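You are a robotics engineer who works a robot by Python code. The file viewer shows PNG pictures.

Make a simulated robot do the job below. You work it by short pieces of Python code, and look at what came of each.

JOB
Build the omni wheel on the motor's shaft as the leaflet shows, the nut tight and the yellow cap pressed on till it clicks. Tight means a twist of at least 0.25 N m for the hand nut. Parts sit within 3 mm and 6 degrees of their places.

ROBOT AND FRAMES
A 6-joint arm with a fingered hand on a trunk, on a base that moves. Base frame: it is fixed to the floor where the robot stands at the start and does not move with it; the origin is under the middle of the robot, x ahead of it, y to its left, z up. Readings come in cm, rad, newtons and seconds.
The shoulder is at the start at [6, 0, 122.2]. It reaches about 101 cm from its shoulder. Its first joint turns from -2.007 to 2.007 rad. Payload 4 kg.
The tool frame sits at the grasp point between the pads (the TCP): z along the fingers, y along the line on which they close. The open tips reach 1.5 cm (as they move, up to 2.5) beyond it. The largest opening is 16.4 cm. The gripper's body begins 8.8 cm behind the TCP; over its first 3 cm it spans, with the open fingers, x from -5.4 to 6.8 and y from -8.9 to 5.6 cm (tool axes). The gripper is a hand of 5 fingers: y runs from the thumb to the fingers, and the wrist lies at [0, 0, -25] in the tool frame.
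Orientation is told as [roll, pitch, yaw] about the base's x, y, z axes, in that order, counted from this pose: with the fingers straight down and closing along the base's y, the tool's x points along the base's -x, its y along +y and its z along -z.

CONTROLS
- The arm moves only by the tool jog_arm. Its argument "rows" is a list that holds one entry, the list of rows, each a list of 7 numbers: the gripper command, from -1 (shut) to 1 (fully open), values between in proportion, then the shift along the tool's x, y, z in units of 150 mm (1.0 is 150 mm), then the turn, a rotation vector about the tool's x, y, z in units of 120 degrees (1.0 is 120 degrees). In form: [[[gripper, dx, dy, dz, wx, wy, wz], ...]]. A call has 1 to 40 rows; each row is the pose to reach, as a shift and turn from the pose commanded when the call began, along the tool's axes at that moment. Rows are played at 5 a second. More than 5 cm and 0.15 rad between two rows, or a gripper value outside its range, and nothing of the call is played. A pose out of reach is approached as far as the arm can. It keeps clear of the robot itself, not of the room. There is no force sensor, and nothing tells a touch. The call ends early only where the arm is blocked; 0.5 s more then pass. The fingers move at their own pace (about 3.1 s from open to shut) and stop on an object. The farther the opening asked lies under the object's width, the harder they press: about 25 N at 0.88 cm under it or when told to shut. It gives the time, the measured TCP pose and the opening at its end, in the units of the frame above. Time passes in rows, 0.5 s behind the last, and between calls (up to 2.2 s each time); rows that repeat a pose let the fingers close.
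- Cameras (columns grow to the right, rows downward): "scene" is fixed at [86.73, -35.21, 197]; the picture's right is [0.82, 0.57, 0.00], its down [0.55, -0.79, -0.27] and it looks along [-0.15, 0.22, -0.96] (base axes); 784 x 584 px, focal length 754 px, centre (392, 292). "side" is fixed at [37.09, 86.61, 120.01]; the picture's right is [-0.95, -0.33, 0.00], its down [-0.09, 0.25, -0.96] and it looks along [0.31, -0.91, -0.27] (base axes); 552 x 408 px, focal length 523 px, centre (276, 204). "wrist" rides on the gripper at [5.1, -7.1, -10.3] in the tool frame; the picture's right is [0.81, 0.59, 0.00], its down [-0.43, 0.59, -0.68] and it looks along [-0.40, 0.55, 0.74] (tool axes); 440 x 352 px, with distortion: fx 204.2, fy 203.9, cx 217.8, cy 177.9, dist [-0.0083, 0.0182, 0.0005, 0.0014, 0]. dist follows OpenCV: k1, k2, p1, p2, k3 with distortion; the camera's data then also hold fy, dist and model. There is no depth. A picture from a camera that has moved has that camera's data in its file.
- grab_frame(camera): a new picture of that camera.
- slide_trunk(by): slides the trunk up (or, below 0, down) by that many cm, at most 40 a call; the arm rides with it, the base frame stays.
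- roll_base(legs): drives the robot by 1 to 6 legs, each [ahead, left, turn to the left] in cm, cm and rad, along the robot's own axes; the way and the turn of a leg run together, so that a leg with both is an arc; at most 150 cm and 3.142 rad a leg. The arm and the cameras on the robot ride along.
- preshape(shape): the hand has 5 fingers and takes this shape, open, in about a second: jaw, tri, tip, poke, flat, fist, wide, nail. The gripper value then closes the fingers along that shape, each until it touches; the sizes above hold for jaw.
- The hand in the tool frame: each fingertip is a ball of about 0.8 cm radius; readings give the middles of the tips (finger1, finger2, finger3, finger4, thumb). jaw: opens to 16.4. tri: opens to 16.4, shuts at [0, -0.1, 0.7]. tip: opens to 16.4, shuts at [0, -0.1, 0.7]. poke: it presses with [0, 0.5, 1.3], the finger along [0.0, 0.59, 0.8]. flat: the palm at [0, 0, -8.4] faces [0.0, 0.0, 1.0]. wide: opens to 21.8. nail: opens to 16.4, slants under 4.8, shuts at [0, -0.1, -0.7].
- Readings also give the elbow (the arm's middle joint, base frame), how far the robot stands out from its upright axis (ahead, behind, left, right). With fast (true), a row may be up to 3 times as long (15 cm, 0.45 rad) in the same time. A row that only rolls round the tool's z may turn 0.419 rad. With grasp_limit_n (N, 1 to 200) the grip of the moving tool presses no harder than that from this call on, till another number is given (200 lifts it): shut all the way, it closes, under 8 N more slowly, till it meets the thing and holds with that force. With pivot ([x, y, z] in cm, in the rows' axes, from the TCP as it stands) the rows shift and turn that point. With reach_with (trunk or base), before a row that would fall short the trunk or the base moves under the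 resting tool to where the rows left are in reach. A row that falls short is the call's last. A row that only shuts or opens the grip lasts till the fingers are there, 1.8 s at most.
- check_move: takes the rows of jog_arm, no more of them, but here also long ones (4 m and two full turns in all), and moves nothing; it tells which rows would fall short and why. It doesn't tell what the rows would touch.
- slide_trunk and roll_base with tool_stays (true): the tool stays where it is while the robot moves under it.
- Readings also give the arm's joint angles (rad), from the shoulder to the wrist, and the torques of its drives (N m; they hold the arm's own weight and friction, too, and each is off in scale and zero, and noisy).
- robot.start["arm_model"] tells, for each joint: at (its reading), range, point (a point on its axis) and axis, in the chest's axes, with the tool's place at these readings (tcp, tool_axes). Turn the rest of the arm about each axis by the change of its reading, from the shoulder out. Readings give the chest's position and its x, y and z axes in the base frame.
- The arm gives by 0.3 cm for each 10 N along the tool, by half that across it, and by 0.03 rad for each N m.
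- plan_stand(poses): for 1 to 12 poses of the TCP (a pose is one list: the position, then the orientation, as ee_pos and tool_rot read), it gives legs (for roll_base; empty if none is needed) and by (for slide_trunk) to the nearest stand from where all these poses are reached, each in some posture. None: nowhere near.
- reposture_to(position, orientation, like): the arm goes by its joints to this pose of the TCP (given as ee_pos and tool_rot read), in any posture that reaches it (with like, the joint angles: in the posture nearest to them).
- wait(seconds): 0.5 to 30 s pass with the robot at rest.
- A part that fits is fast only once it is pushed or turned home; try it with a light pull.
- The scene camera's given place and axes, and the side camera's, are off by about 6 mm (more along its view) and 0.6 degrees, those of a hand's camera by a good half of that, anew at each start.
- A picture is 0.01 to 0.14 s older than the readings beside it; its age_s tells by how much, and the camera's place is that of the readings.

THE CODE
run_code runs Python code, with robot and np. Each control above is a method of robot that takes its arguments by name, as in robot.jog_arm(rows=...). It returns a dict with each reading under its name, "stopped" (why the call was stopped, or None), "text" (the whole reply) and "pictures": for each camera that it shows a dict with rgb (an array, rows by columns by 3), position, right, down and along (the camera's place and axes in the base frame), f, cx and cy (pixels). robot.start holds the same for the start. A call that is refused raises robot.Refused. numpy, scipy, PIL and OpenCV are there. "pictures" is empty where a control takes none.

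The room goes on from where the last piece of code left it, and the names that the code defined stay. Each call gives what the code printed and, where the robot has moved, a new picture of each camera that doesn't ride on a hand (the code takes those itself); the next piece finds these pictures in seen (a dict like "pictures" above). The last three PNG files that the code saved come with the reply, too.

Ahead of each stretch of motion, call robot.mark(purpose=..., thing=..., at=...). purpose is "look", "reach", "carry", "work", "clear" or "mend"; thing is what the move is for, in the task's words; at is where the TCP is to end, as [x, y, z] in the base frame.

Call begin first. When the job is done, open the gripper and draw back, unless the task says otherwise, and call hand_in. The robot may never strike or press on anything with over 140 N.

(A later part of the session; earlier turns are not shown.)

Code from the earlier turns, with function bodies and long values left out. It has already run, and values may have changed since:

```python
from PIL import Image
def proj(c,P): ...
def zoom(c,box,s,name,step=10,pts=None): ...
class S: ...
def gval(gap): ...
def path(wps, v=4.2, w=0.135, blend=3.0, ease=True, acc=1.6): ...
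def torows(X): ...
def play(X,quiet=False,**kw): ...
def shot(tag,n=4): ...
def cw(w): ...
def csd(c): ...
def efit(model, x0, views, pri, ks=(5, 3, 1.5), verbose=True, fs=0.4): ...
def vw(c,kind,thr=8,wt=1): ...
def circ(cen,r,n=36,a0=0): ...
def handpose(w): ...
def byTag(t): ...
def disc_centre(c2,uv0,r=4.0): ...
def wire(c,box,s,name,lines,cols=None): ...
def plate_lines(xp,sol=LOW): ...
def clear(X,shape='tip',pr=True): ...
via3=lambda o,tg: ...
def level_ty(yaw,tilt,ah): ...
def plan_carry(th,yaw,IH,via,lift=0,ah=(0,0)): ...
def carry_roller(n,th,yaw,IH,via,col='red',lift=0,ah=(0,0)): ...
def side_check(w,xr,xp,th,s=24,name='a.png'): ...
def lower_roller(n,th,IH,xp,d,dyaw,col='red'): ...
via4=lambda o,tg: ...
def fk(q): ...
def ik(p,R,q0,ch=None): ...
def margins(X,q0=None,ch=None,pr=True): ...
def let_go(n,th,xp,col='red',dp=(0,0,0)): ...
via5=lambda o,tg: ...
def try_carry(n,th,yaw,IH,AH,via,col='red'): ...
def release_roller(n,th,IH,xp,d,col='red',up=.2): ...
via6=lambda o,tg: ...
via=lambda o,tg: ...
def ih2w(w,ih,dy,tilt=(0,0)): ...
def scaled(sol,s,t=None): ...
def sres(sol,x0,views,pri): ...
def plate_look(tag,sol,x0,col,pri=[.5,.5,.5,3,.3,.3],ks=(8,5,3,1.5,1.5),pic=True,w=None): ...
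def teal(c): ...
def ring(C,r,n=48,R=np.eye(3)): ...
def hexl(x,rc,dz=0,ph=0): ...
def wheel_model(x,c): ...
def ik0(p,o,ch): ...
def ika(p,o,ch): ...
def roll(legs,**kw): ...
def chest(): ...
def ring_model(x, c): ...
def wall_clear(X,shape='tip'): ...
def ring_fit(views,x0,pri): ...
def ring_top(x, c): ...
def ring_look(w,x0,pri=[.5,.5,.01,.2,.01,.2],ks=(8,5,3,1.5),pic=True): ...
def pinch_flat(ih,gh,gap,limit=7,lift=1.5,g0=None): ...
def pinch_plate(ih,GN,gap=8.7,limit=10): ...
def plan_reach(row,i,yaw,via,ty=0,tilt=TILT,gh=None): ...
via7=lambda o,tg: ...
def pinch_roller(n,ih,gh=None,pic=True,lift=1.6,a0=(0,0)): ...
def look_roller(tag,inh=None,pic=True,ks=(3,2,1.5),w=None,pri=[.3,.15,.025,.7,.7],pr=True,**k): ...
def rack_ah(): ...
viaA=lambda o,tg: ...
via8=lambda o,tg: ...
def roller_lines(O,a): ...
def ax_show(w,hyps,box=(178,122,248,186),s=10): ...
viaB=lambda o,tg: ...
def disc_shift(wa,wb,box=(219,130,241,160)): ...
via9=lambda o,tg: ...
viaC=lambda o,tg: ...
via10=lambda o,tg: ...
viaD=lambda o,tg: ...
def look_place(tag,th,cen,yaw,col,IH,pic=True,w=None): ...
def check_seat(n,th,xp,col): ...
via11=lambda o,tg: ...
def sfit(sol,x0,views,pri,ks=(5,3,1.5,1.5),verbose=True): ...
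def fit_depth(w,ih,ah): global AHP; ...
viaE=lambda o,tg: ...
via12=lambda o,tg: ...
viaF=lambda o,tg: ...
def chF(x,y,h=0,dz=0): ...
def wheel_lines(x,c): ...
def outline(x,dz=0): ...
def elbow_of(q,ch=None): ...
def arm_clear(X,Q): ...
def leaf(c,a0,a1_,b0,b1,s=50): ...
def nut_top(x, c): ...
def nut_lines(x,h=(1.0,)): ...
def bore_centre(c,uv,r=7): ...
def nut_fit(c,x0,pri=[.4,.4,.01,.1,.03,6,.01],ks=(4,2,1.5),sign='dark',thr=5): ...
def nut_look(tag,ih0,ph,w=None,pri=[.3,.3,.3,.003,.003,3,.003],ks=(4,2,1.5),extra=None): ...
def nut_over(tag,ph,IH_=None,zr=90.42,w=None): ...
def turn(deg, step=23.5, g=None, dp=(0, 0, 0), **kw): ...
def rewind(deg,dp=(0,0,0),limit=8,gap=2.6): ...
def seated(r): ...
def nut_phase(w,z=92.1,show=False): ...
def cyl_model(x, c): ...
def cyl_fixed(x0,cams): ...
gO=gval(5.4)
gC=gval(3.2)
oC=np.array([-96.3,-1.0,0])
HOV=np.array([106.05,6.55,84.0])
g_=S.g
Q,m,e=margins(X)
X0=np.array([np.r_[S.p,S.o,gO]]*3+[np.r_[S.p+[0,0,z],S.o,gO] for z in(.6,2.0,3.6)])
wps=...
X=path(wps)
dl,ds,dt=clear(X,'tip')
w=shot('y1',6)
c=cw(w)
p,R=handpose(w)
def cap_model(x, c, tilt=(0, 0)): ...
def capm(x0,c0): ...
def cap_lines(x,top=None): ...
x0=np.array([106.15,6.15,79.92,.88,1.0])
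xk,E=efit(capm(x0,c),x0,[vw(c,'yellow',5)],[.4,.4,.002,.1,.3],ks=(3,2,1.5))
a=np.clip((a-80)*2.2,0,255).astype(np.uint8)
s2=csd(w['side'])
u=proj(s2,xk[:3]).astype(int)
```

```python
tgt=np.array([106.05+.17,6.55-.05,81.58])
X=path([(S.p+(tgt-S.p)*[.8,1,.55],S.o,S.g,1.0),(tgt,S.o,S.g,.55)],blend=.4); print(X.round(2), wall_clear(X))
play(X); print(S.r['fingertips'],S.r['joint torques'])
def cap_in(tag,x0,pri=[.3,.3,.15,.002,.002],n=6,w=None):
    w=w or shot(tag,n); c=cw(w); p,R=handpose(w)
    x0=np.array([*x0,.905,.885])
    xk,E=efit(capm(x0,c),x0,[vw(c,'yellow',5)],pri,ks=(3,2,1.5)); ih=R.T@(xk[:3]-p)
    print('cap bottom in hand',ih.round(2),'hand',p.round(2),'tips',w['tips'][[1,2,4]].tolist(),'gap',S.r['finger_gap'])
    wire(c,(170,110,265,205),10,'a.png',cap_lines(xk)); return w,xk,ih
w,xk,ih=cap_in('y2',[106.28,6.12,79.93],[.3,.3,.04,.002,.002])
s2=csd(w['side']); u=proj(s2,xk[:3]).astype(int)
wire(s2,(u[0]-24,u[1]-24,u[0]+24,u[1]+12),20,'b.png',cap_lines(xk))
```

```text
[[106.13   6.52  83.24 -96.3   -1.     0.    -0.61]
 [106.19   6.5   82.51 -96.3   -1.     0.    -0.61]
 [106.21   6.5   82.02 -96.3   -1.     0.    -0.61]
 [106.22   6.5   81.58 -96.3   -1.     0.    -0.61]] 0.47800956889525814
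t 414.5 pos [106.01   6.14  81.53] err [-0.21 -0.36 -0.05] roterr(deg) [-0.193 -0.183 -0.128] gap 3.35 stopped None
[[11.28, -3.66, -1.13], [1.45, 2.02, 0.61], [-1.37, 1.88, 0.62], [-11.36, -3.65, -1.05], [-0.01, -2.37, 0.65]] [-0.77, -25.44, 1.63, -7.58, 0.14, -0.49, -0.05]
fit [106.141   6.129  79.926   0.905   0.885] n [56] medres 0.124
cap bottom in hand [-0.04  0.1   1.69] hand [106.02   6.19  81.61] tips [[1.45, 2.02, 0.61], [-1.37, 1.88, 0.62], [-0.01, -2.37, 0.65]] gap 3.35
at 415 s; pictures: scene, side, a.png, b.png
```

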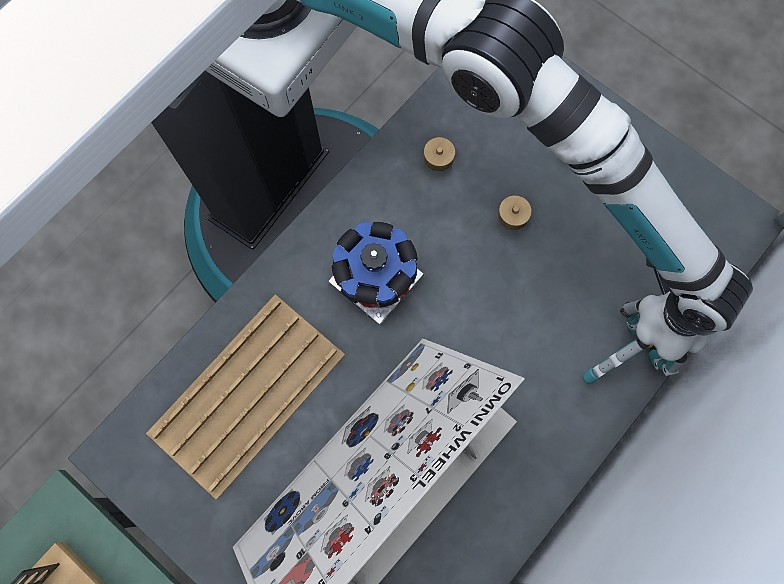

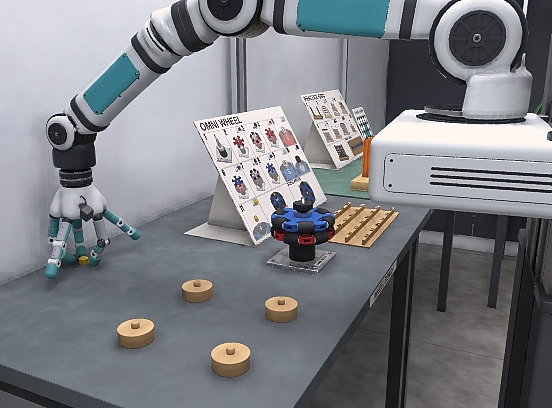

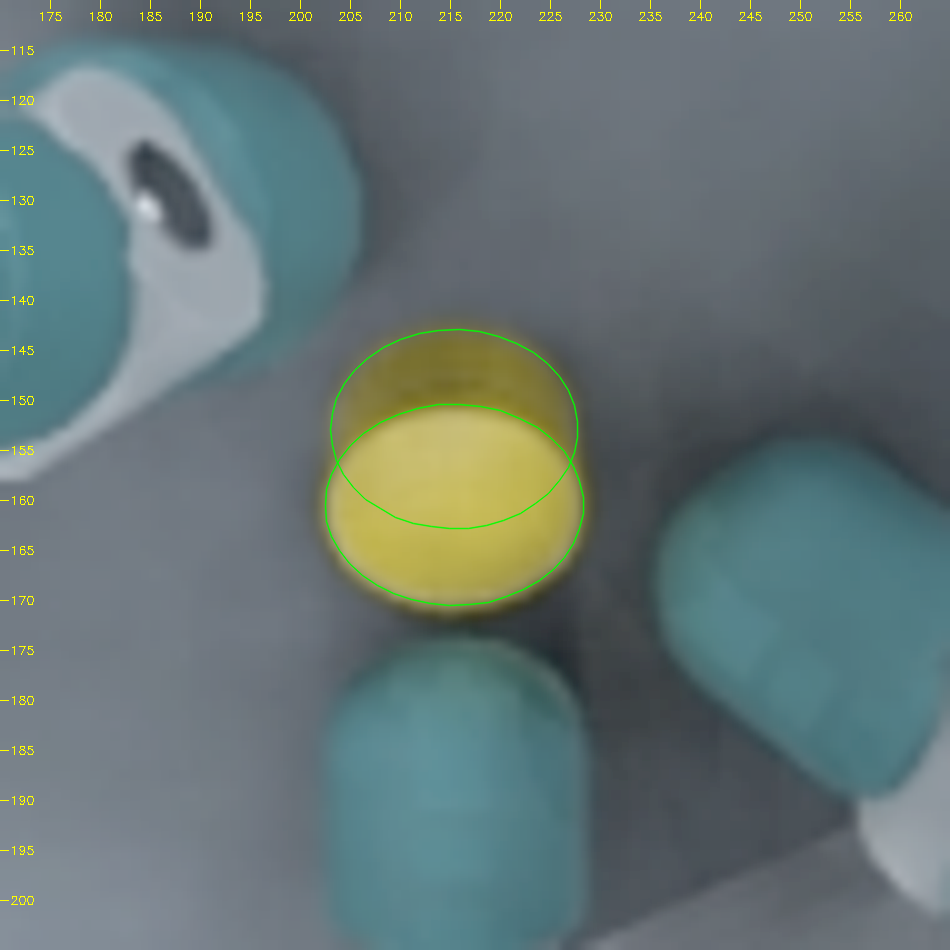

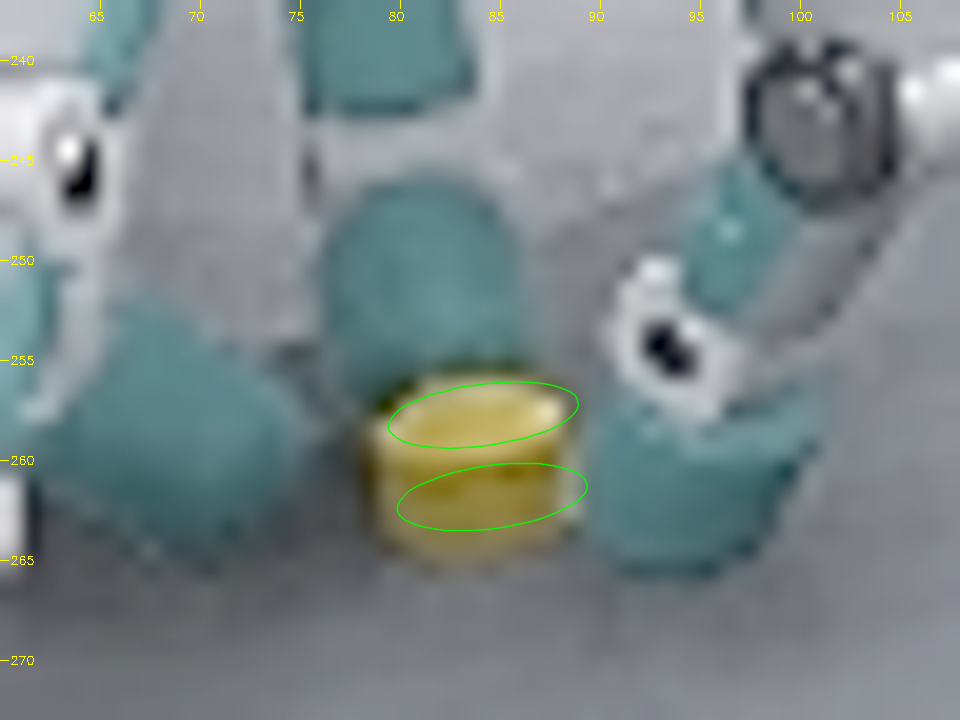

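```python
p1=S.p+[0.03,0,-.17]
X=np.array([np.r_[p1,S.o,gval(2.7)]]+[np.r_[p1,S.o,gval(1.0)]]*3)
play(X,grasp_limit_n=6); print(S.r['fingertips'],S.r['joint torques'])
w,xk,ih=cap_in('y3',[106.14,6.12,79.93],[.3,.3,.04,.002,.002])
s2=csd(w['side']); u=proj(s2,xk[:3]).astype(int)
wire(s2,(u[0]-24,u[1]-24,u[0]+24,u[1]+12),20,'b.png',[])
```

```text
t 416.2 pos [106.23   6.23  81.34] err [-0.02 -0.27 -0.07] roterr(deg) [-0.206 -0.297 -0.071] gap 3.05 stopped None
[[9.41, -2.99, 0.34], [0.97, 1.56, 0.4], [-1.04, 1.48, 0.51], [-9.8, -3.14, 0.2], [-0.05, -1.68, 0.32]] [-0.81, -26.0, 1.66, -6.52, 0.09, 0.25, -0.05]
fit [106.301   6.133  79.939   0.905   0.885] n [47] medres 0.094
cap bottom in hand [-0.08  0.06  1.41] hand [106.22   6.23  81.35] tips [[0.97, 1.56, 0.4], [-1.04, 1.48, 0.51], [-0.05, -1.68, 0.32]] gap 3.05
at 416 s; pictures: scene, side, a.png, b.png
```

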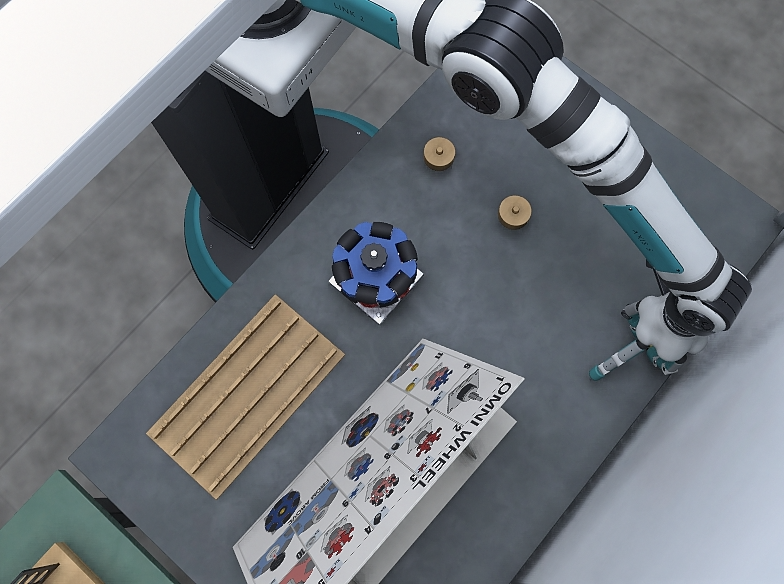

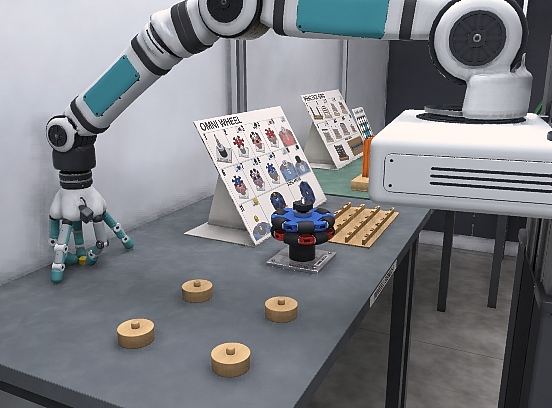

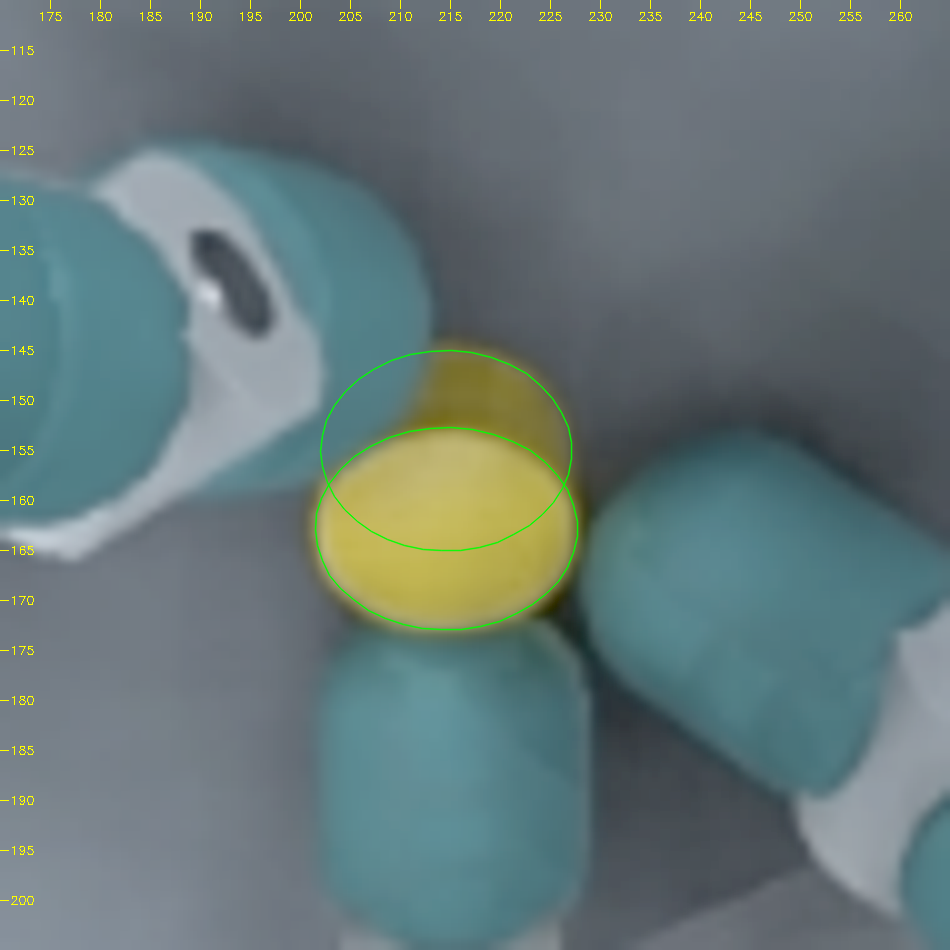

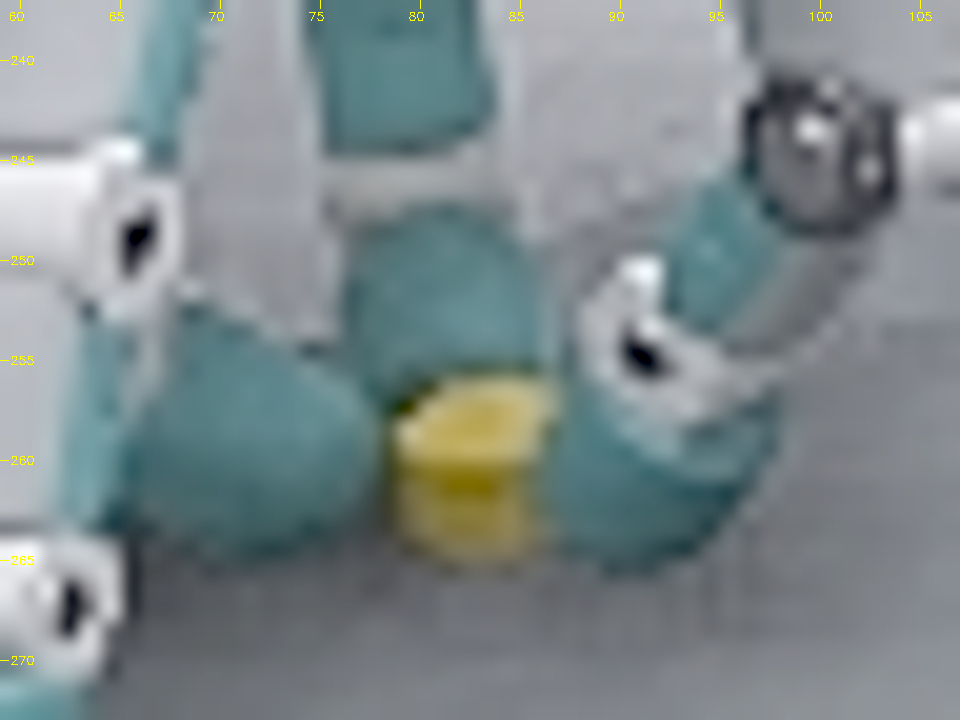

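```python
play(np.array([np.r_[S.p+[0,0,-.17],S.o,S.g]])); print(S.r['fingertips'],S.r['joint torques'])
play(np.array([np.r_[S.p,S.o,S.g]]*3),grasp_limit_n=12); print(S.r['fingertips'],S.r['joint torques'])
w,xk,ih=cap_in('y4',[106.3,6.13,79.93],[.3,.3,.04,.002,.002])
s2=csd(w['side']); u=proj(s2,xk[:3]).astype(int)
wire(s2,(u[0]-24,u[1]-24,u[0]+24,u[1]+12),20,'b.png',[])
A=byTag('y3')['rgb'].astype(float); B=w['rgb'].astype(float)
d=np.clip(128+3*(B-A),0,255).astype(np.uint8); Image.fromarray(d[100:215,160:275]).resize((920,920),Image.BICUBIC).save('c.png')
```

```text
t 416.8 pos [106.26   6.23  81.33] err [ 0.01 -0.27  0.09] roterr(deg) [-0.307 -0.17  -0.071] gap 3.04 stopped None
[[9.15, -2.83, 0.37], [0.99, 1.44, 0.41], [-1.05, 1.47, 0.35], [-9.58, -3.06, 0.25], [-0.05, -1.68, 0.32]] [-1.15, -24.5, 2.1, -6.85, 0.23, 0.11, -0.1]
t 417.9 pos [106.24   6.2   81.31] err [-0.01 -0.3   0.07] roterr(deg) [-0.307 -0.17  -0.071] gap 2.62 stopped None
[[9.09, -2.97, 0.42], [0.93, 1.19, 0.43], [-0.94, 1.3, 0.39], [-9.02, -2.86, 0.46], [-0.05, -1.34, 0.26]] [-0.81, -24.53, 1.61, -6.44, -0.05, 0.24, 0.0]
fit [106.262   6.157  79.942   0.905   0.885] n [39] medres 0.122
cap bottom in hand [-0.03  0.01  1.37] hand [106.23   6.2   81.31] tips [[0.93, 1.19, 0.43], [-0.94, 1.3, 0.39], [-0.05, -1.34, 0.26]] gap 2.62
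at 418 s; pictures: scene, side, a.png, b.png, c.png
```

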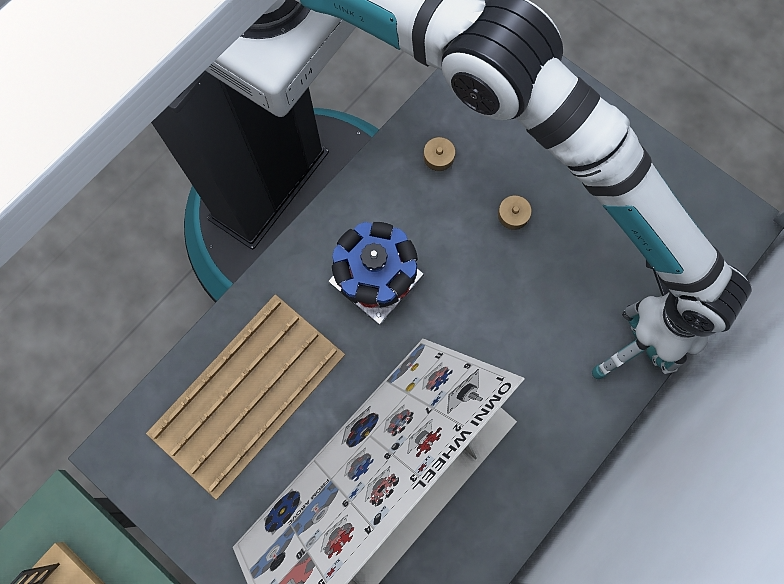

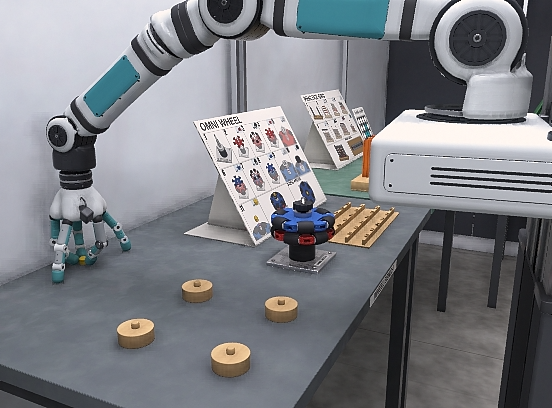

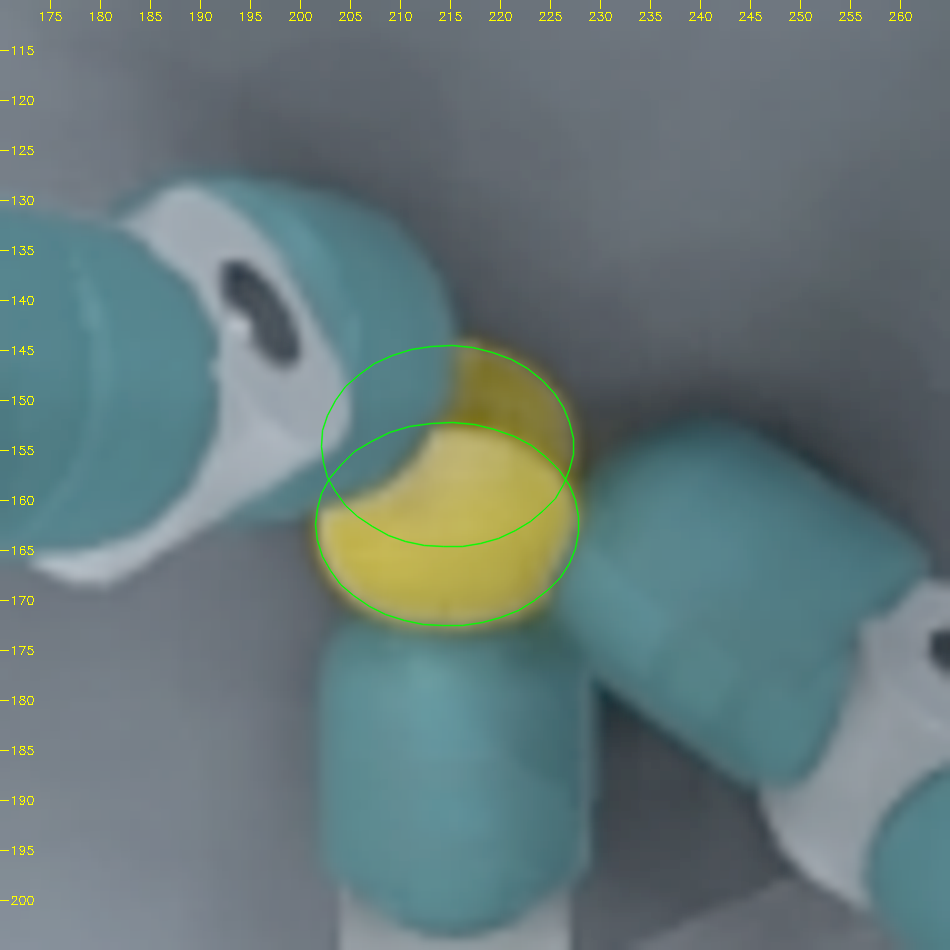

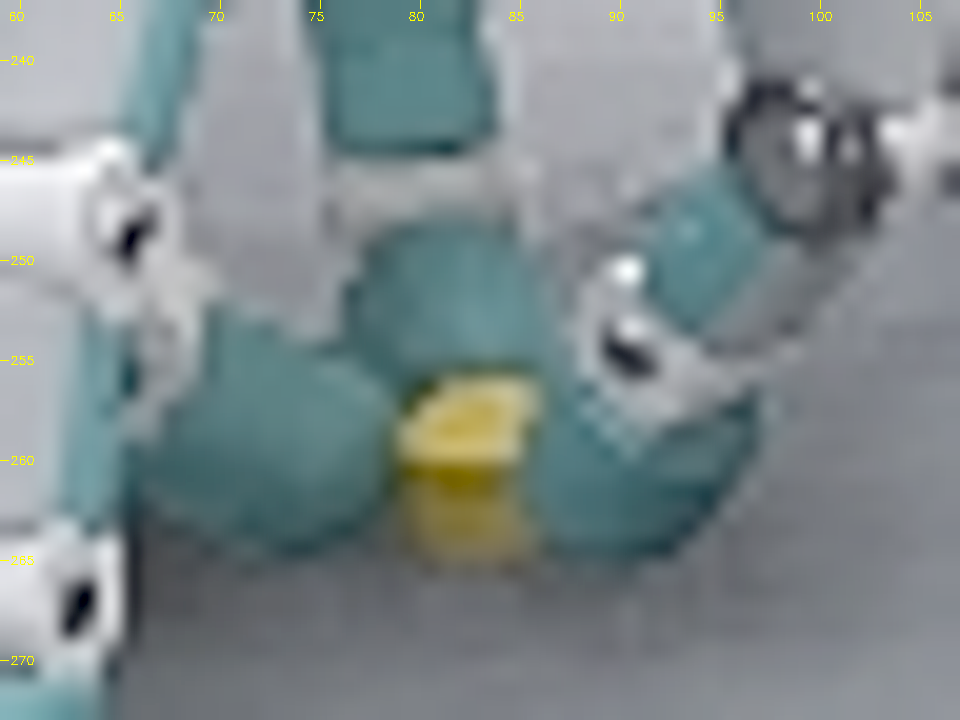

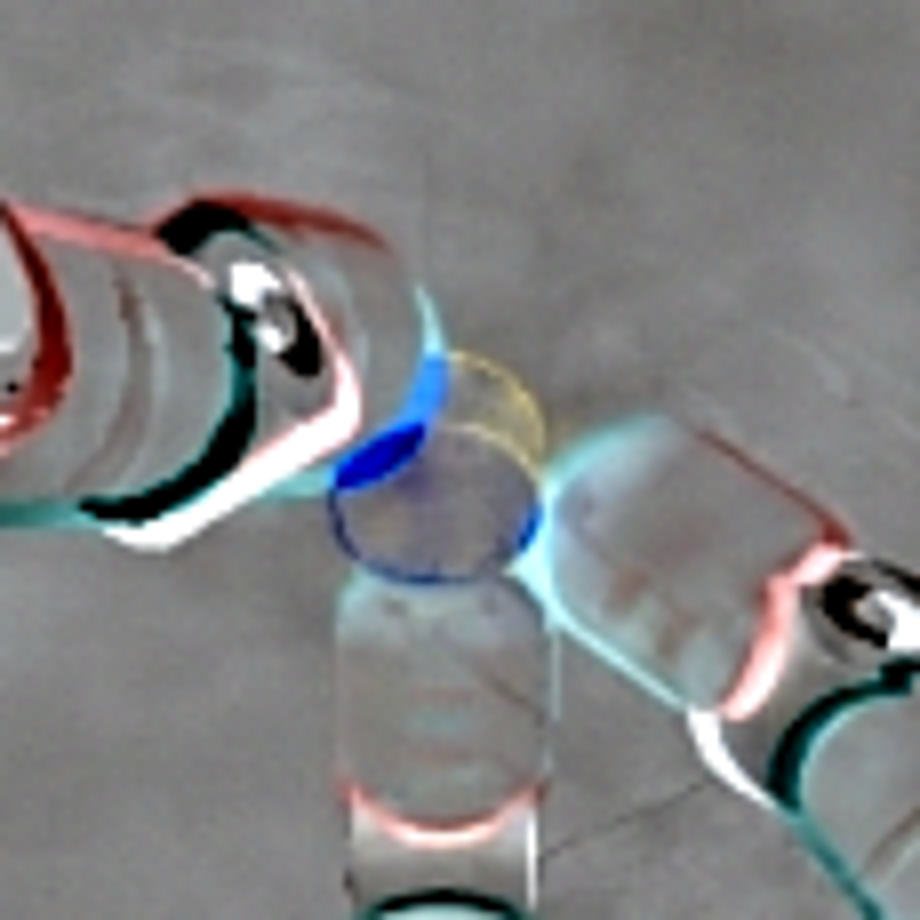

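```python
play(np.array([np.r_[S.p+[0,0,.08],S.o,S.g]]*2),grasp_limit_n=5); print(S.r['fingertips'],S.r['joint torques'])
w,xk,ih=cap_in('y5',[106.26,6.15,79.93],[.3,.3,.04,.002,.002])
s2=csd(w['side']); u=proj(s2,xk[:3]).astype(int)
wire(s2,(u[0]-24,u[1]-24,u[0]+24,u[1]+12),20,'b.png',[])
for p_,o_,g_,r in S.log[-47:-28]:
    print(r['time_s'],'g%.2f'%((g_+1)*8.2),r['ee_pos'][2],r['finger_gap'],r['fingertips'])
```

```text
t 418.7 pos [106.26   6.21  81.38] err [ 0.01 -0.29  0.06] roterr(deg) [-0.307 -0.17  -0.071] gap 2.43 stopped None
[[9.07, -2.89, 0.47], [0.89, 1.3, 0.47], [-0.94, 1.3, 0.39], [-8.84, -2.91, 0.51], [0.0, -1.52, 0.41]] [-0.57, -25.33, 1.68, -6.74, 0.08, 0.03, -0.1]
fit [106.288   6.158  79.943   0.905   0.885] n [40] medres 0.144
cap bottom in hand [-0.04  0.01  1.44] hand [106.25   6.21  81.38] tips [[0.89, 1.3, 0.47], [-0.94, 1.3, 0.39], [0.0, -1.52, 0.41]] gap 2.43
307.6 g12.00 85.52 8.39 [[11.31, -3.7, -1.11], [3.0, 4.02, 0.66], [-2.94, 3.95, 0.65], [-11.28, -3.59, -1.09], [-0.04, -5.11, 0.64]]
310.7 g8.70 82.69 9.69 [[9.88, -3.12, 0.08], [3.4, 4.68, 0.74], [-3.29, 4.55, 0.7], [-9.88, -3.2, -0.02], [-0.04, -5.64, 0.71]]
311.7 g8.70 83.91 9.69 [[8.91, -2.88, 0.48], [3.4, 4.62, 0.73], [-3.29, 4.55, 0.7], [-9.45, -2.94, 0.39], [0.11, -5.61, 0.66]]
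315.7 g8.70 95.08 9.68 [[8.92, -2.88, 0.46], [3.4, 4.62, 0.73], [-3.42, 4.66, 0.7], [-9.45, -2.94, 0.39], [0.11, -5.61, 0.66]]
316.9 g8.70 92.4 9.68 [[8.92, -2.88, 0.46], [3.4, 4.62, 0.73], [-3.32, 4.58, 0.72], [-9.45, -2.94, 0.39], [0.11, -5.61, 0.66]]
317.7 g8.70 91.83 9.68 [[8.92, -2.88, 0.46], [3.4, 4.62, 0.73], [-3.32, 4.58, 0.72], [-9.45, -2.94, 0.39], [0.11, -5.61, 0.66]]
319.8 g11.00 93.77 11.21 [[11.33, -3.7, -1.11], [3.73, 5.12, 0.73], [-3.71, 5.07, 0.73], [-11.15, -3.67, -1.07], [-0.03, -6.28, 0.65]]
324.6 g4.70 83.91 4.72 [[11.11, -3.55, -0.85], [1.74, 2.62, 0.57], [-1.88, 2.42, 0.59], [-10.9, -3.55, -0.73], [0.07, -3.1, 0.72]]
327.5 g2.40 81.76 3.37 [[9.84, -3.14, -0.02], [1.35, 2.02, 0.59], [-1.37, 1.86, 0.6], [-9.87, -3.15, -0.11], [-0.06, -2.35, 0.6]]
328.6 g2.40 83.12 3.0 [[8.99, -2.92, 0.54], [0.97, 1.32, 0.43], [-1.06, 1.35, 0.42], [-9.61, -3.16, 0.21], [-0.04, -1.73, 0.32]]
333.0 g2.40 81.58 3.21 [[9.87, -3.17, -0.03], [1.36, 1.9, 0.6], [-1.46, 1.95, 0.58], [-9.93, -3.21, -0.02], [0.06, -2.25, 0.61]]
334.1 g2.40 82.87 3.16 [[8.85, -2.83, 0.52], [1.36, 1.9, 0.6], [-1.36, 1.86, 0.69], [-9.57, -3.07, 0.15], [0.06, -2.25, 0.61]]
338.8 g2.40 95.42 3.17 [[8.85, -2.83, 0.52], [1.36, 1.9, 0.6], [-1.38, 1.95, 0.56], [-9.57, -3.07, 0.15], [0.06, -2.25, 0.61]]
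339.9 g2.40 91.93 3.17 [[8.85, -2.83, 0.52], [1.36, 1.9, 0.6], [-1.38, 1.95, 0.56], [-9.57, -3.07, 0.15], [0.06, -2.25, 0.61]]
340.8 g2.40 91.31 3.19 [[8.85, -2.83, 0.52], [1.36, 1.9, 0.6], [-1.38, 1.95, 0.56], [-9.57, -3.07, 0.15], [0.06, -2.25, 0.61]]
343.2 g4.80 95.4 4.67 [[11.06, -3.61, -0.81], [1.89, 2.61, 0.8], [-1.88, 2.53, 0.67], [-10.9, -3.52, -0.7], [0.01, -3.15, 0.61]]
346.2 g5.40 84.01 5.36 [[11.22, -3.59, -0.98], [2.0, 2.83, 0.76], [-2.13, 2.78, 0.64], [-10.9, -3.52, -0.7], [0.05, -3.55, 0.57]]
349.1 g2.60 81.64 3.82 [[9.75, -3.21, 0.03], [1.5, 2.03, 0.56], [-1.51, 2.05, 0.68], [-9.48, -3.05, 0.3], [-0.03, -2.55, 0.51]]
350.2 g2.60 82.9 3.82 [[9.26, -3.16, 0.42], [1.5, 2.03, 0.56], [-1.51, 2.05, 0.68], [-8.83, -2.86, 0.52], [-0.03, -2.55, 0.51]]
at 419 s; pictures: scene, side, a.png, b.png
```

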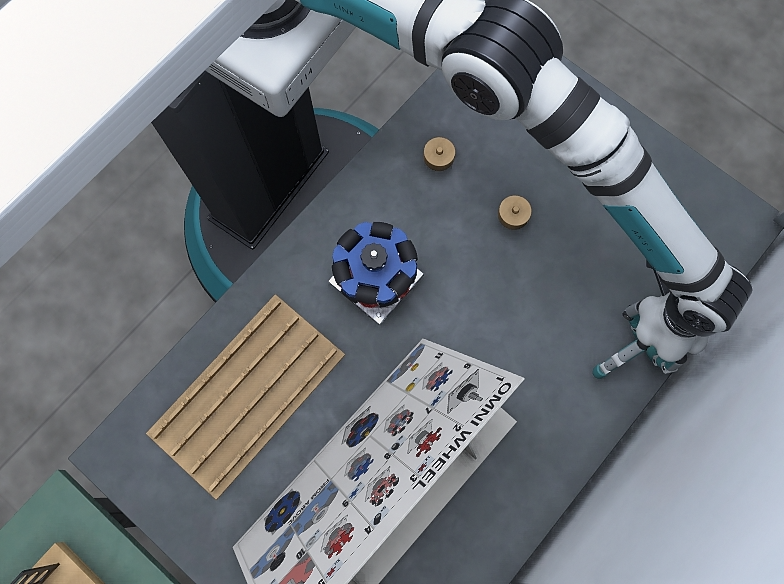

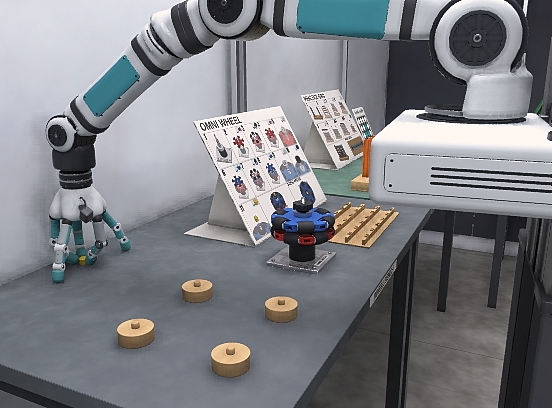

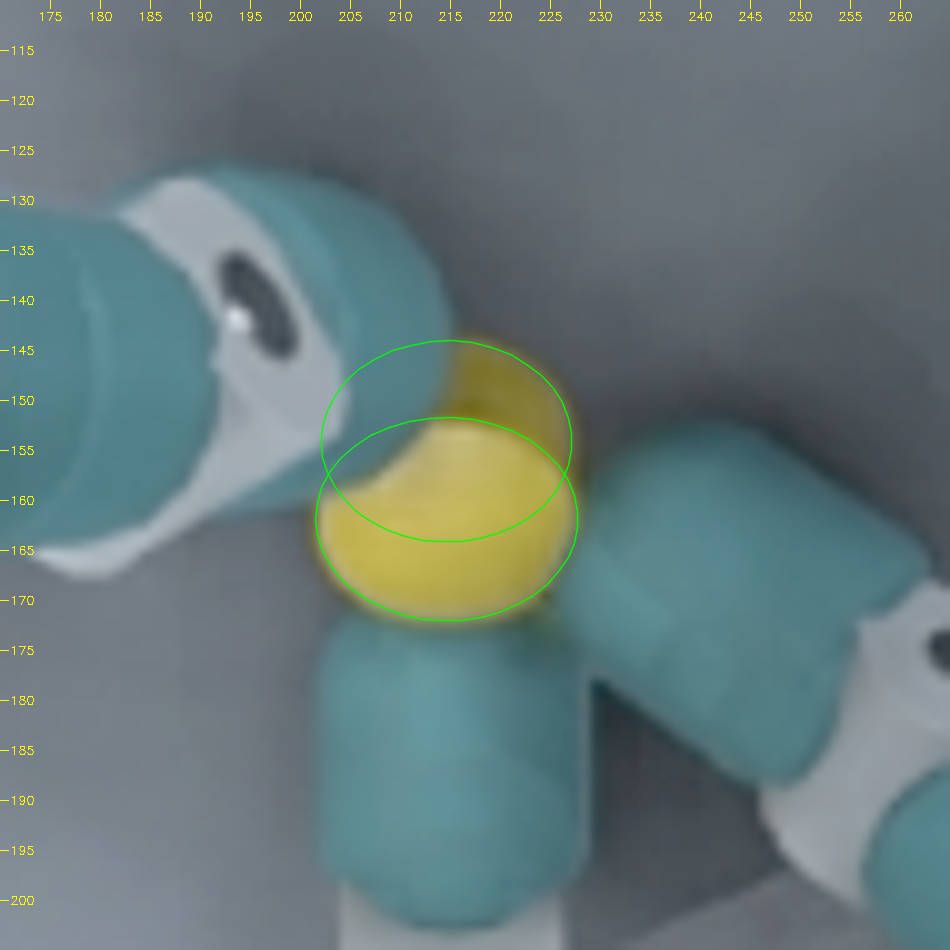

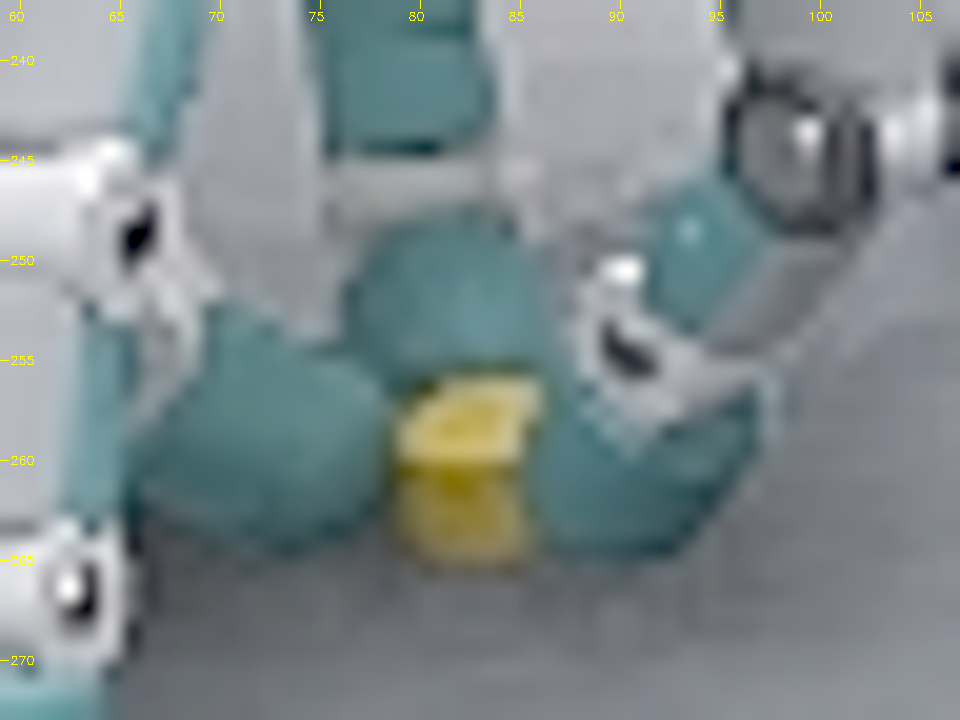

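```python
robot.mark(purpose='carry',thing='yellow cap',at=[65.05,-9.57,94.0])
play(np.array([np.r_[S.p+[-.02*z,0,z],S.o,S.g] for z in(.15,.35,.7,1.3)])); print(S.r['fingertips'],S.r['joint torques'])
w=shot('y6',6); p,R=handpose(w)
w,xk,ih=cap_in('y6',p+R@np.array([-.04,.01,1.5]),[.3,.3,.3,.002,.002],w=w)
s2=csd(w['side']); u=proj(s2,xk[:3]).astype(int)
wire(s2,(u[0]-24,u[1]-20,u[0]+24,u[1]+16),20,'b.png',[])
```

```text
t 419.9 pos [106.17   6.18  82.4 ] err [-0.054 -0.32  -0.22 ] roterr(deg) [-0.307 -0.17  -0.071] gap 2.27 stopped None
[[9.15, -3.01, 0.4], [0.96, 1.31, 0.44], [-0.85, 1.25, 0.55], [-9.32, -2.95, 0.3], [0.02, -1.49, 0.52]] [-0.73, -27.77, 1.59, -8.65, 0.06, 0.03, -0.12]
fit [106.159   6.198  80.987   0.905   0.885] n [41] medres 0.208
cap bottom in hand [ 0.04 -0.08  1.41] hand [106.21   6.16  82.39] tips [[0.96, 1.31, 0.44], [-0.85, 1.25, 0.55], [0.02, -1.49, 0.52]] gap 2.27
at 420 s; pictures: scene, side, a.png, b.png
```

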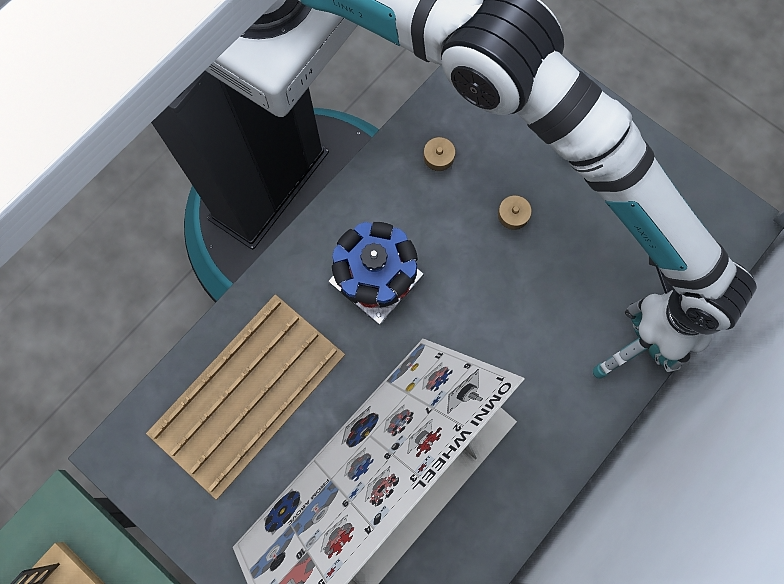

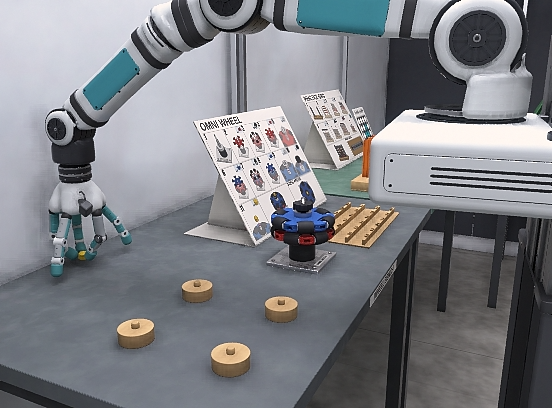

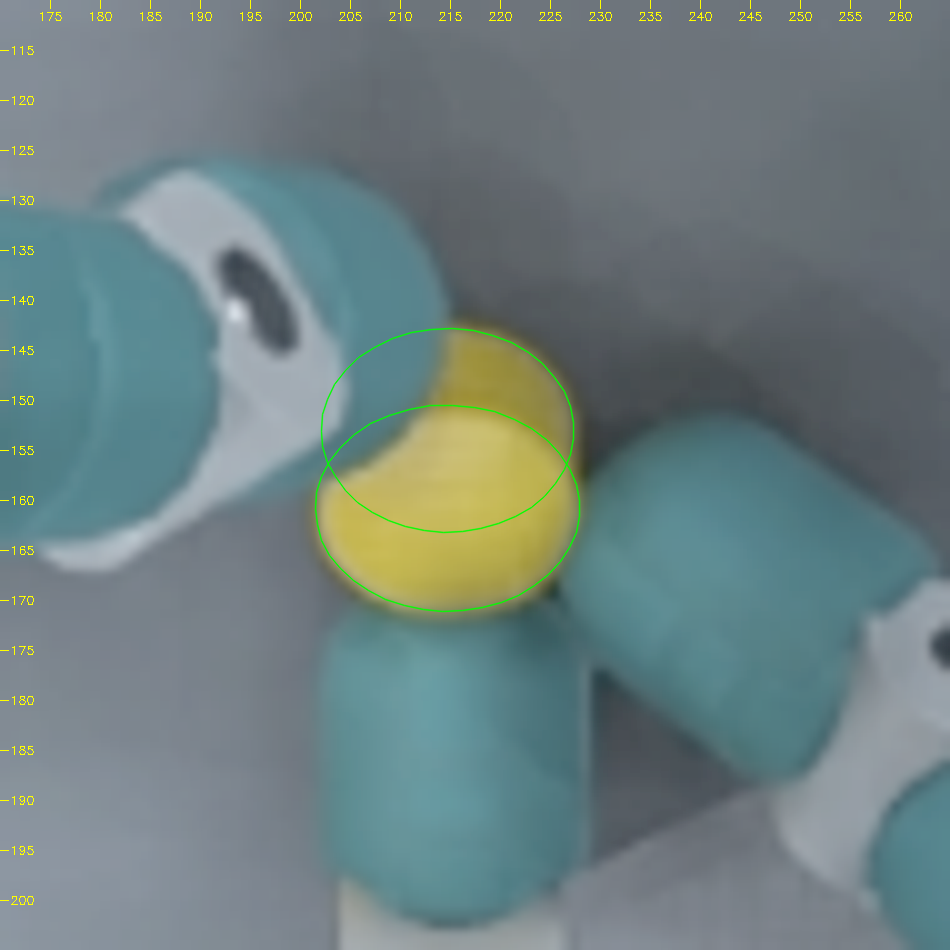

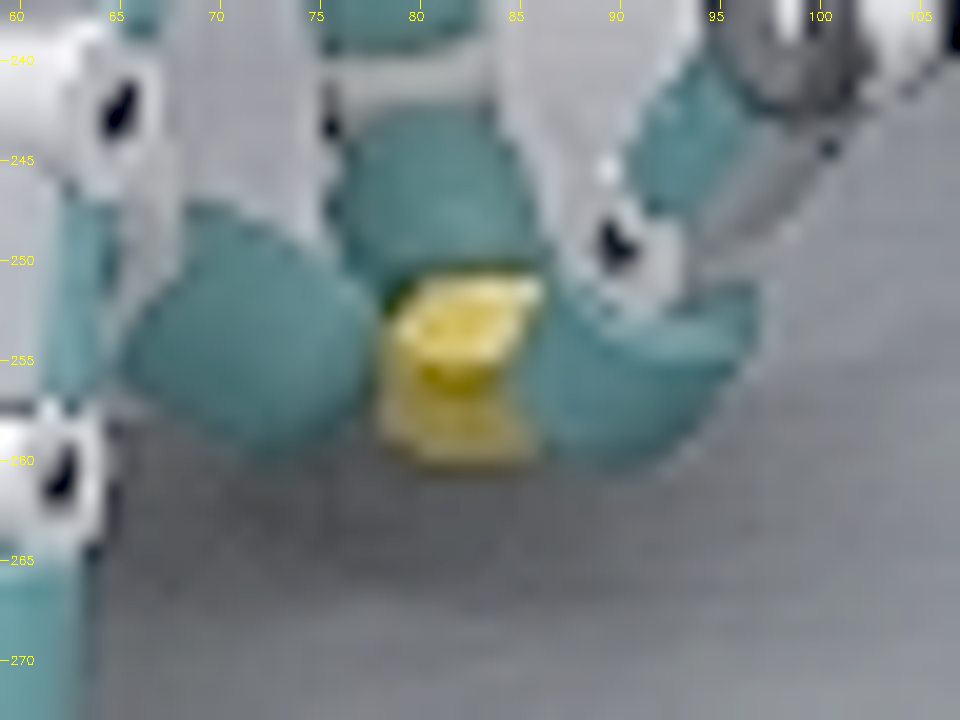

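```python
oS=np.array([-110,-1.0,0]); HS=np.array([65.28,-9.2,95.85])
wps=[(S.p+[-1.2,-.1,3],S.o,S.g,2.4),((98,4.5,92),S.o,S.g,3.8),((79,0.5,97.8),(-104,-1,0),S.g,3.8),(HS+[1.0,.7,1.4],oS,S.g,3.0),(HS,oS,S.g,1.2)]
X=path(wps,acc=1.2); dl,ds,dt=clear(X,'hold'); Q,m,e=margins(X); print(X[[0,1,2,-4,-3,-2,-1]].round(2),arm_clear(X,Q).min()); assert dl>3 and m>.05
play(X); print(S.r['fingertips'],S.r['joint torques'])
w=shot('y7',6); p,R=handpose(w)
w,xk,ih=cap_in('y7',p+R@np.array([-.02,-.02,1.5]),[.3,.3,.03,.002,.002],w=w)
c=cw(w); zoom(c,(150,80,290,205),7,'a.png')
s2=csd(w['side']); wire(s2,(283,172,323,215),22,'b.png',[])
```

```text
rows 17 clear: leaflet 6.0 shaft 1.3 table 1.8 wheel 4.0 (row 16; inner rows 5.6)
joint margins [1.44 0.53 9.   0.11 2.85 0.5  2.83] max step [0.07 0.12 0.   0.16 0.   0.05 0.05] ik err 0.00 end [ 0.51  0.24  0.    2.45  0.01  0.43 -0.18]
[[ 105.82    6.47   83.64  -96.3    -1.      0.     -0.88]
 [ 104.73    6.29   85.63  -96.3    -1.      0.     -0.88]
 [ 102.37    5.68   88.03  -96.3    -1.      0.     -0.88]
 [  69.04   -6.55   97.37 -108.7    -1.      0.     -0.88]
 [  66.91   -8.05   97.15 -109.66   -1.      0.     -0.88]
 [  65.74   -8.88   96.5  -110.     -1.      0.     -0.88]
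 [  65.28   -9.2    95.85 -110.     -1.      0.     -0.88]] 17.701661754270503
t 423.7 pos [64.97 -9.43 95.87] err [-0.31 -0.23  0.02] roterr(deg) [-0.069 -0.191  0.107] gap 2.05 stopped None
[[9.31, -3.07, 0.32], [0.89, 1.27, 0.47], [-0.98, 1.32, 0.64], [-9.32, -2.95, 0.3], [0.02, -1.49, 0.52]] [-0.83, -11.56, 1.66, -5.48, 0.01, 0.01, -0.06]
fit [65.035 -9.386 94.399  0.906  0.885] n [37] medres 0.158
cap bottom in hand [ 0.01 -0.04  1.49] hand [65.04 -9.4  95.89] tips [[0.89, 1.27, 0.47], [-0.98, 1.32, 0.64], [0.02, -1.49, 0.52]] gap 2.05
at 424 s; pictures: scene, side, a.png, b.png
```

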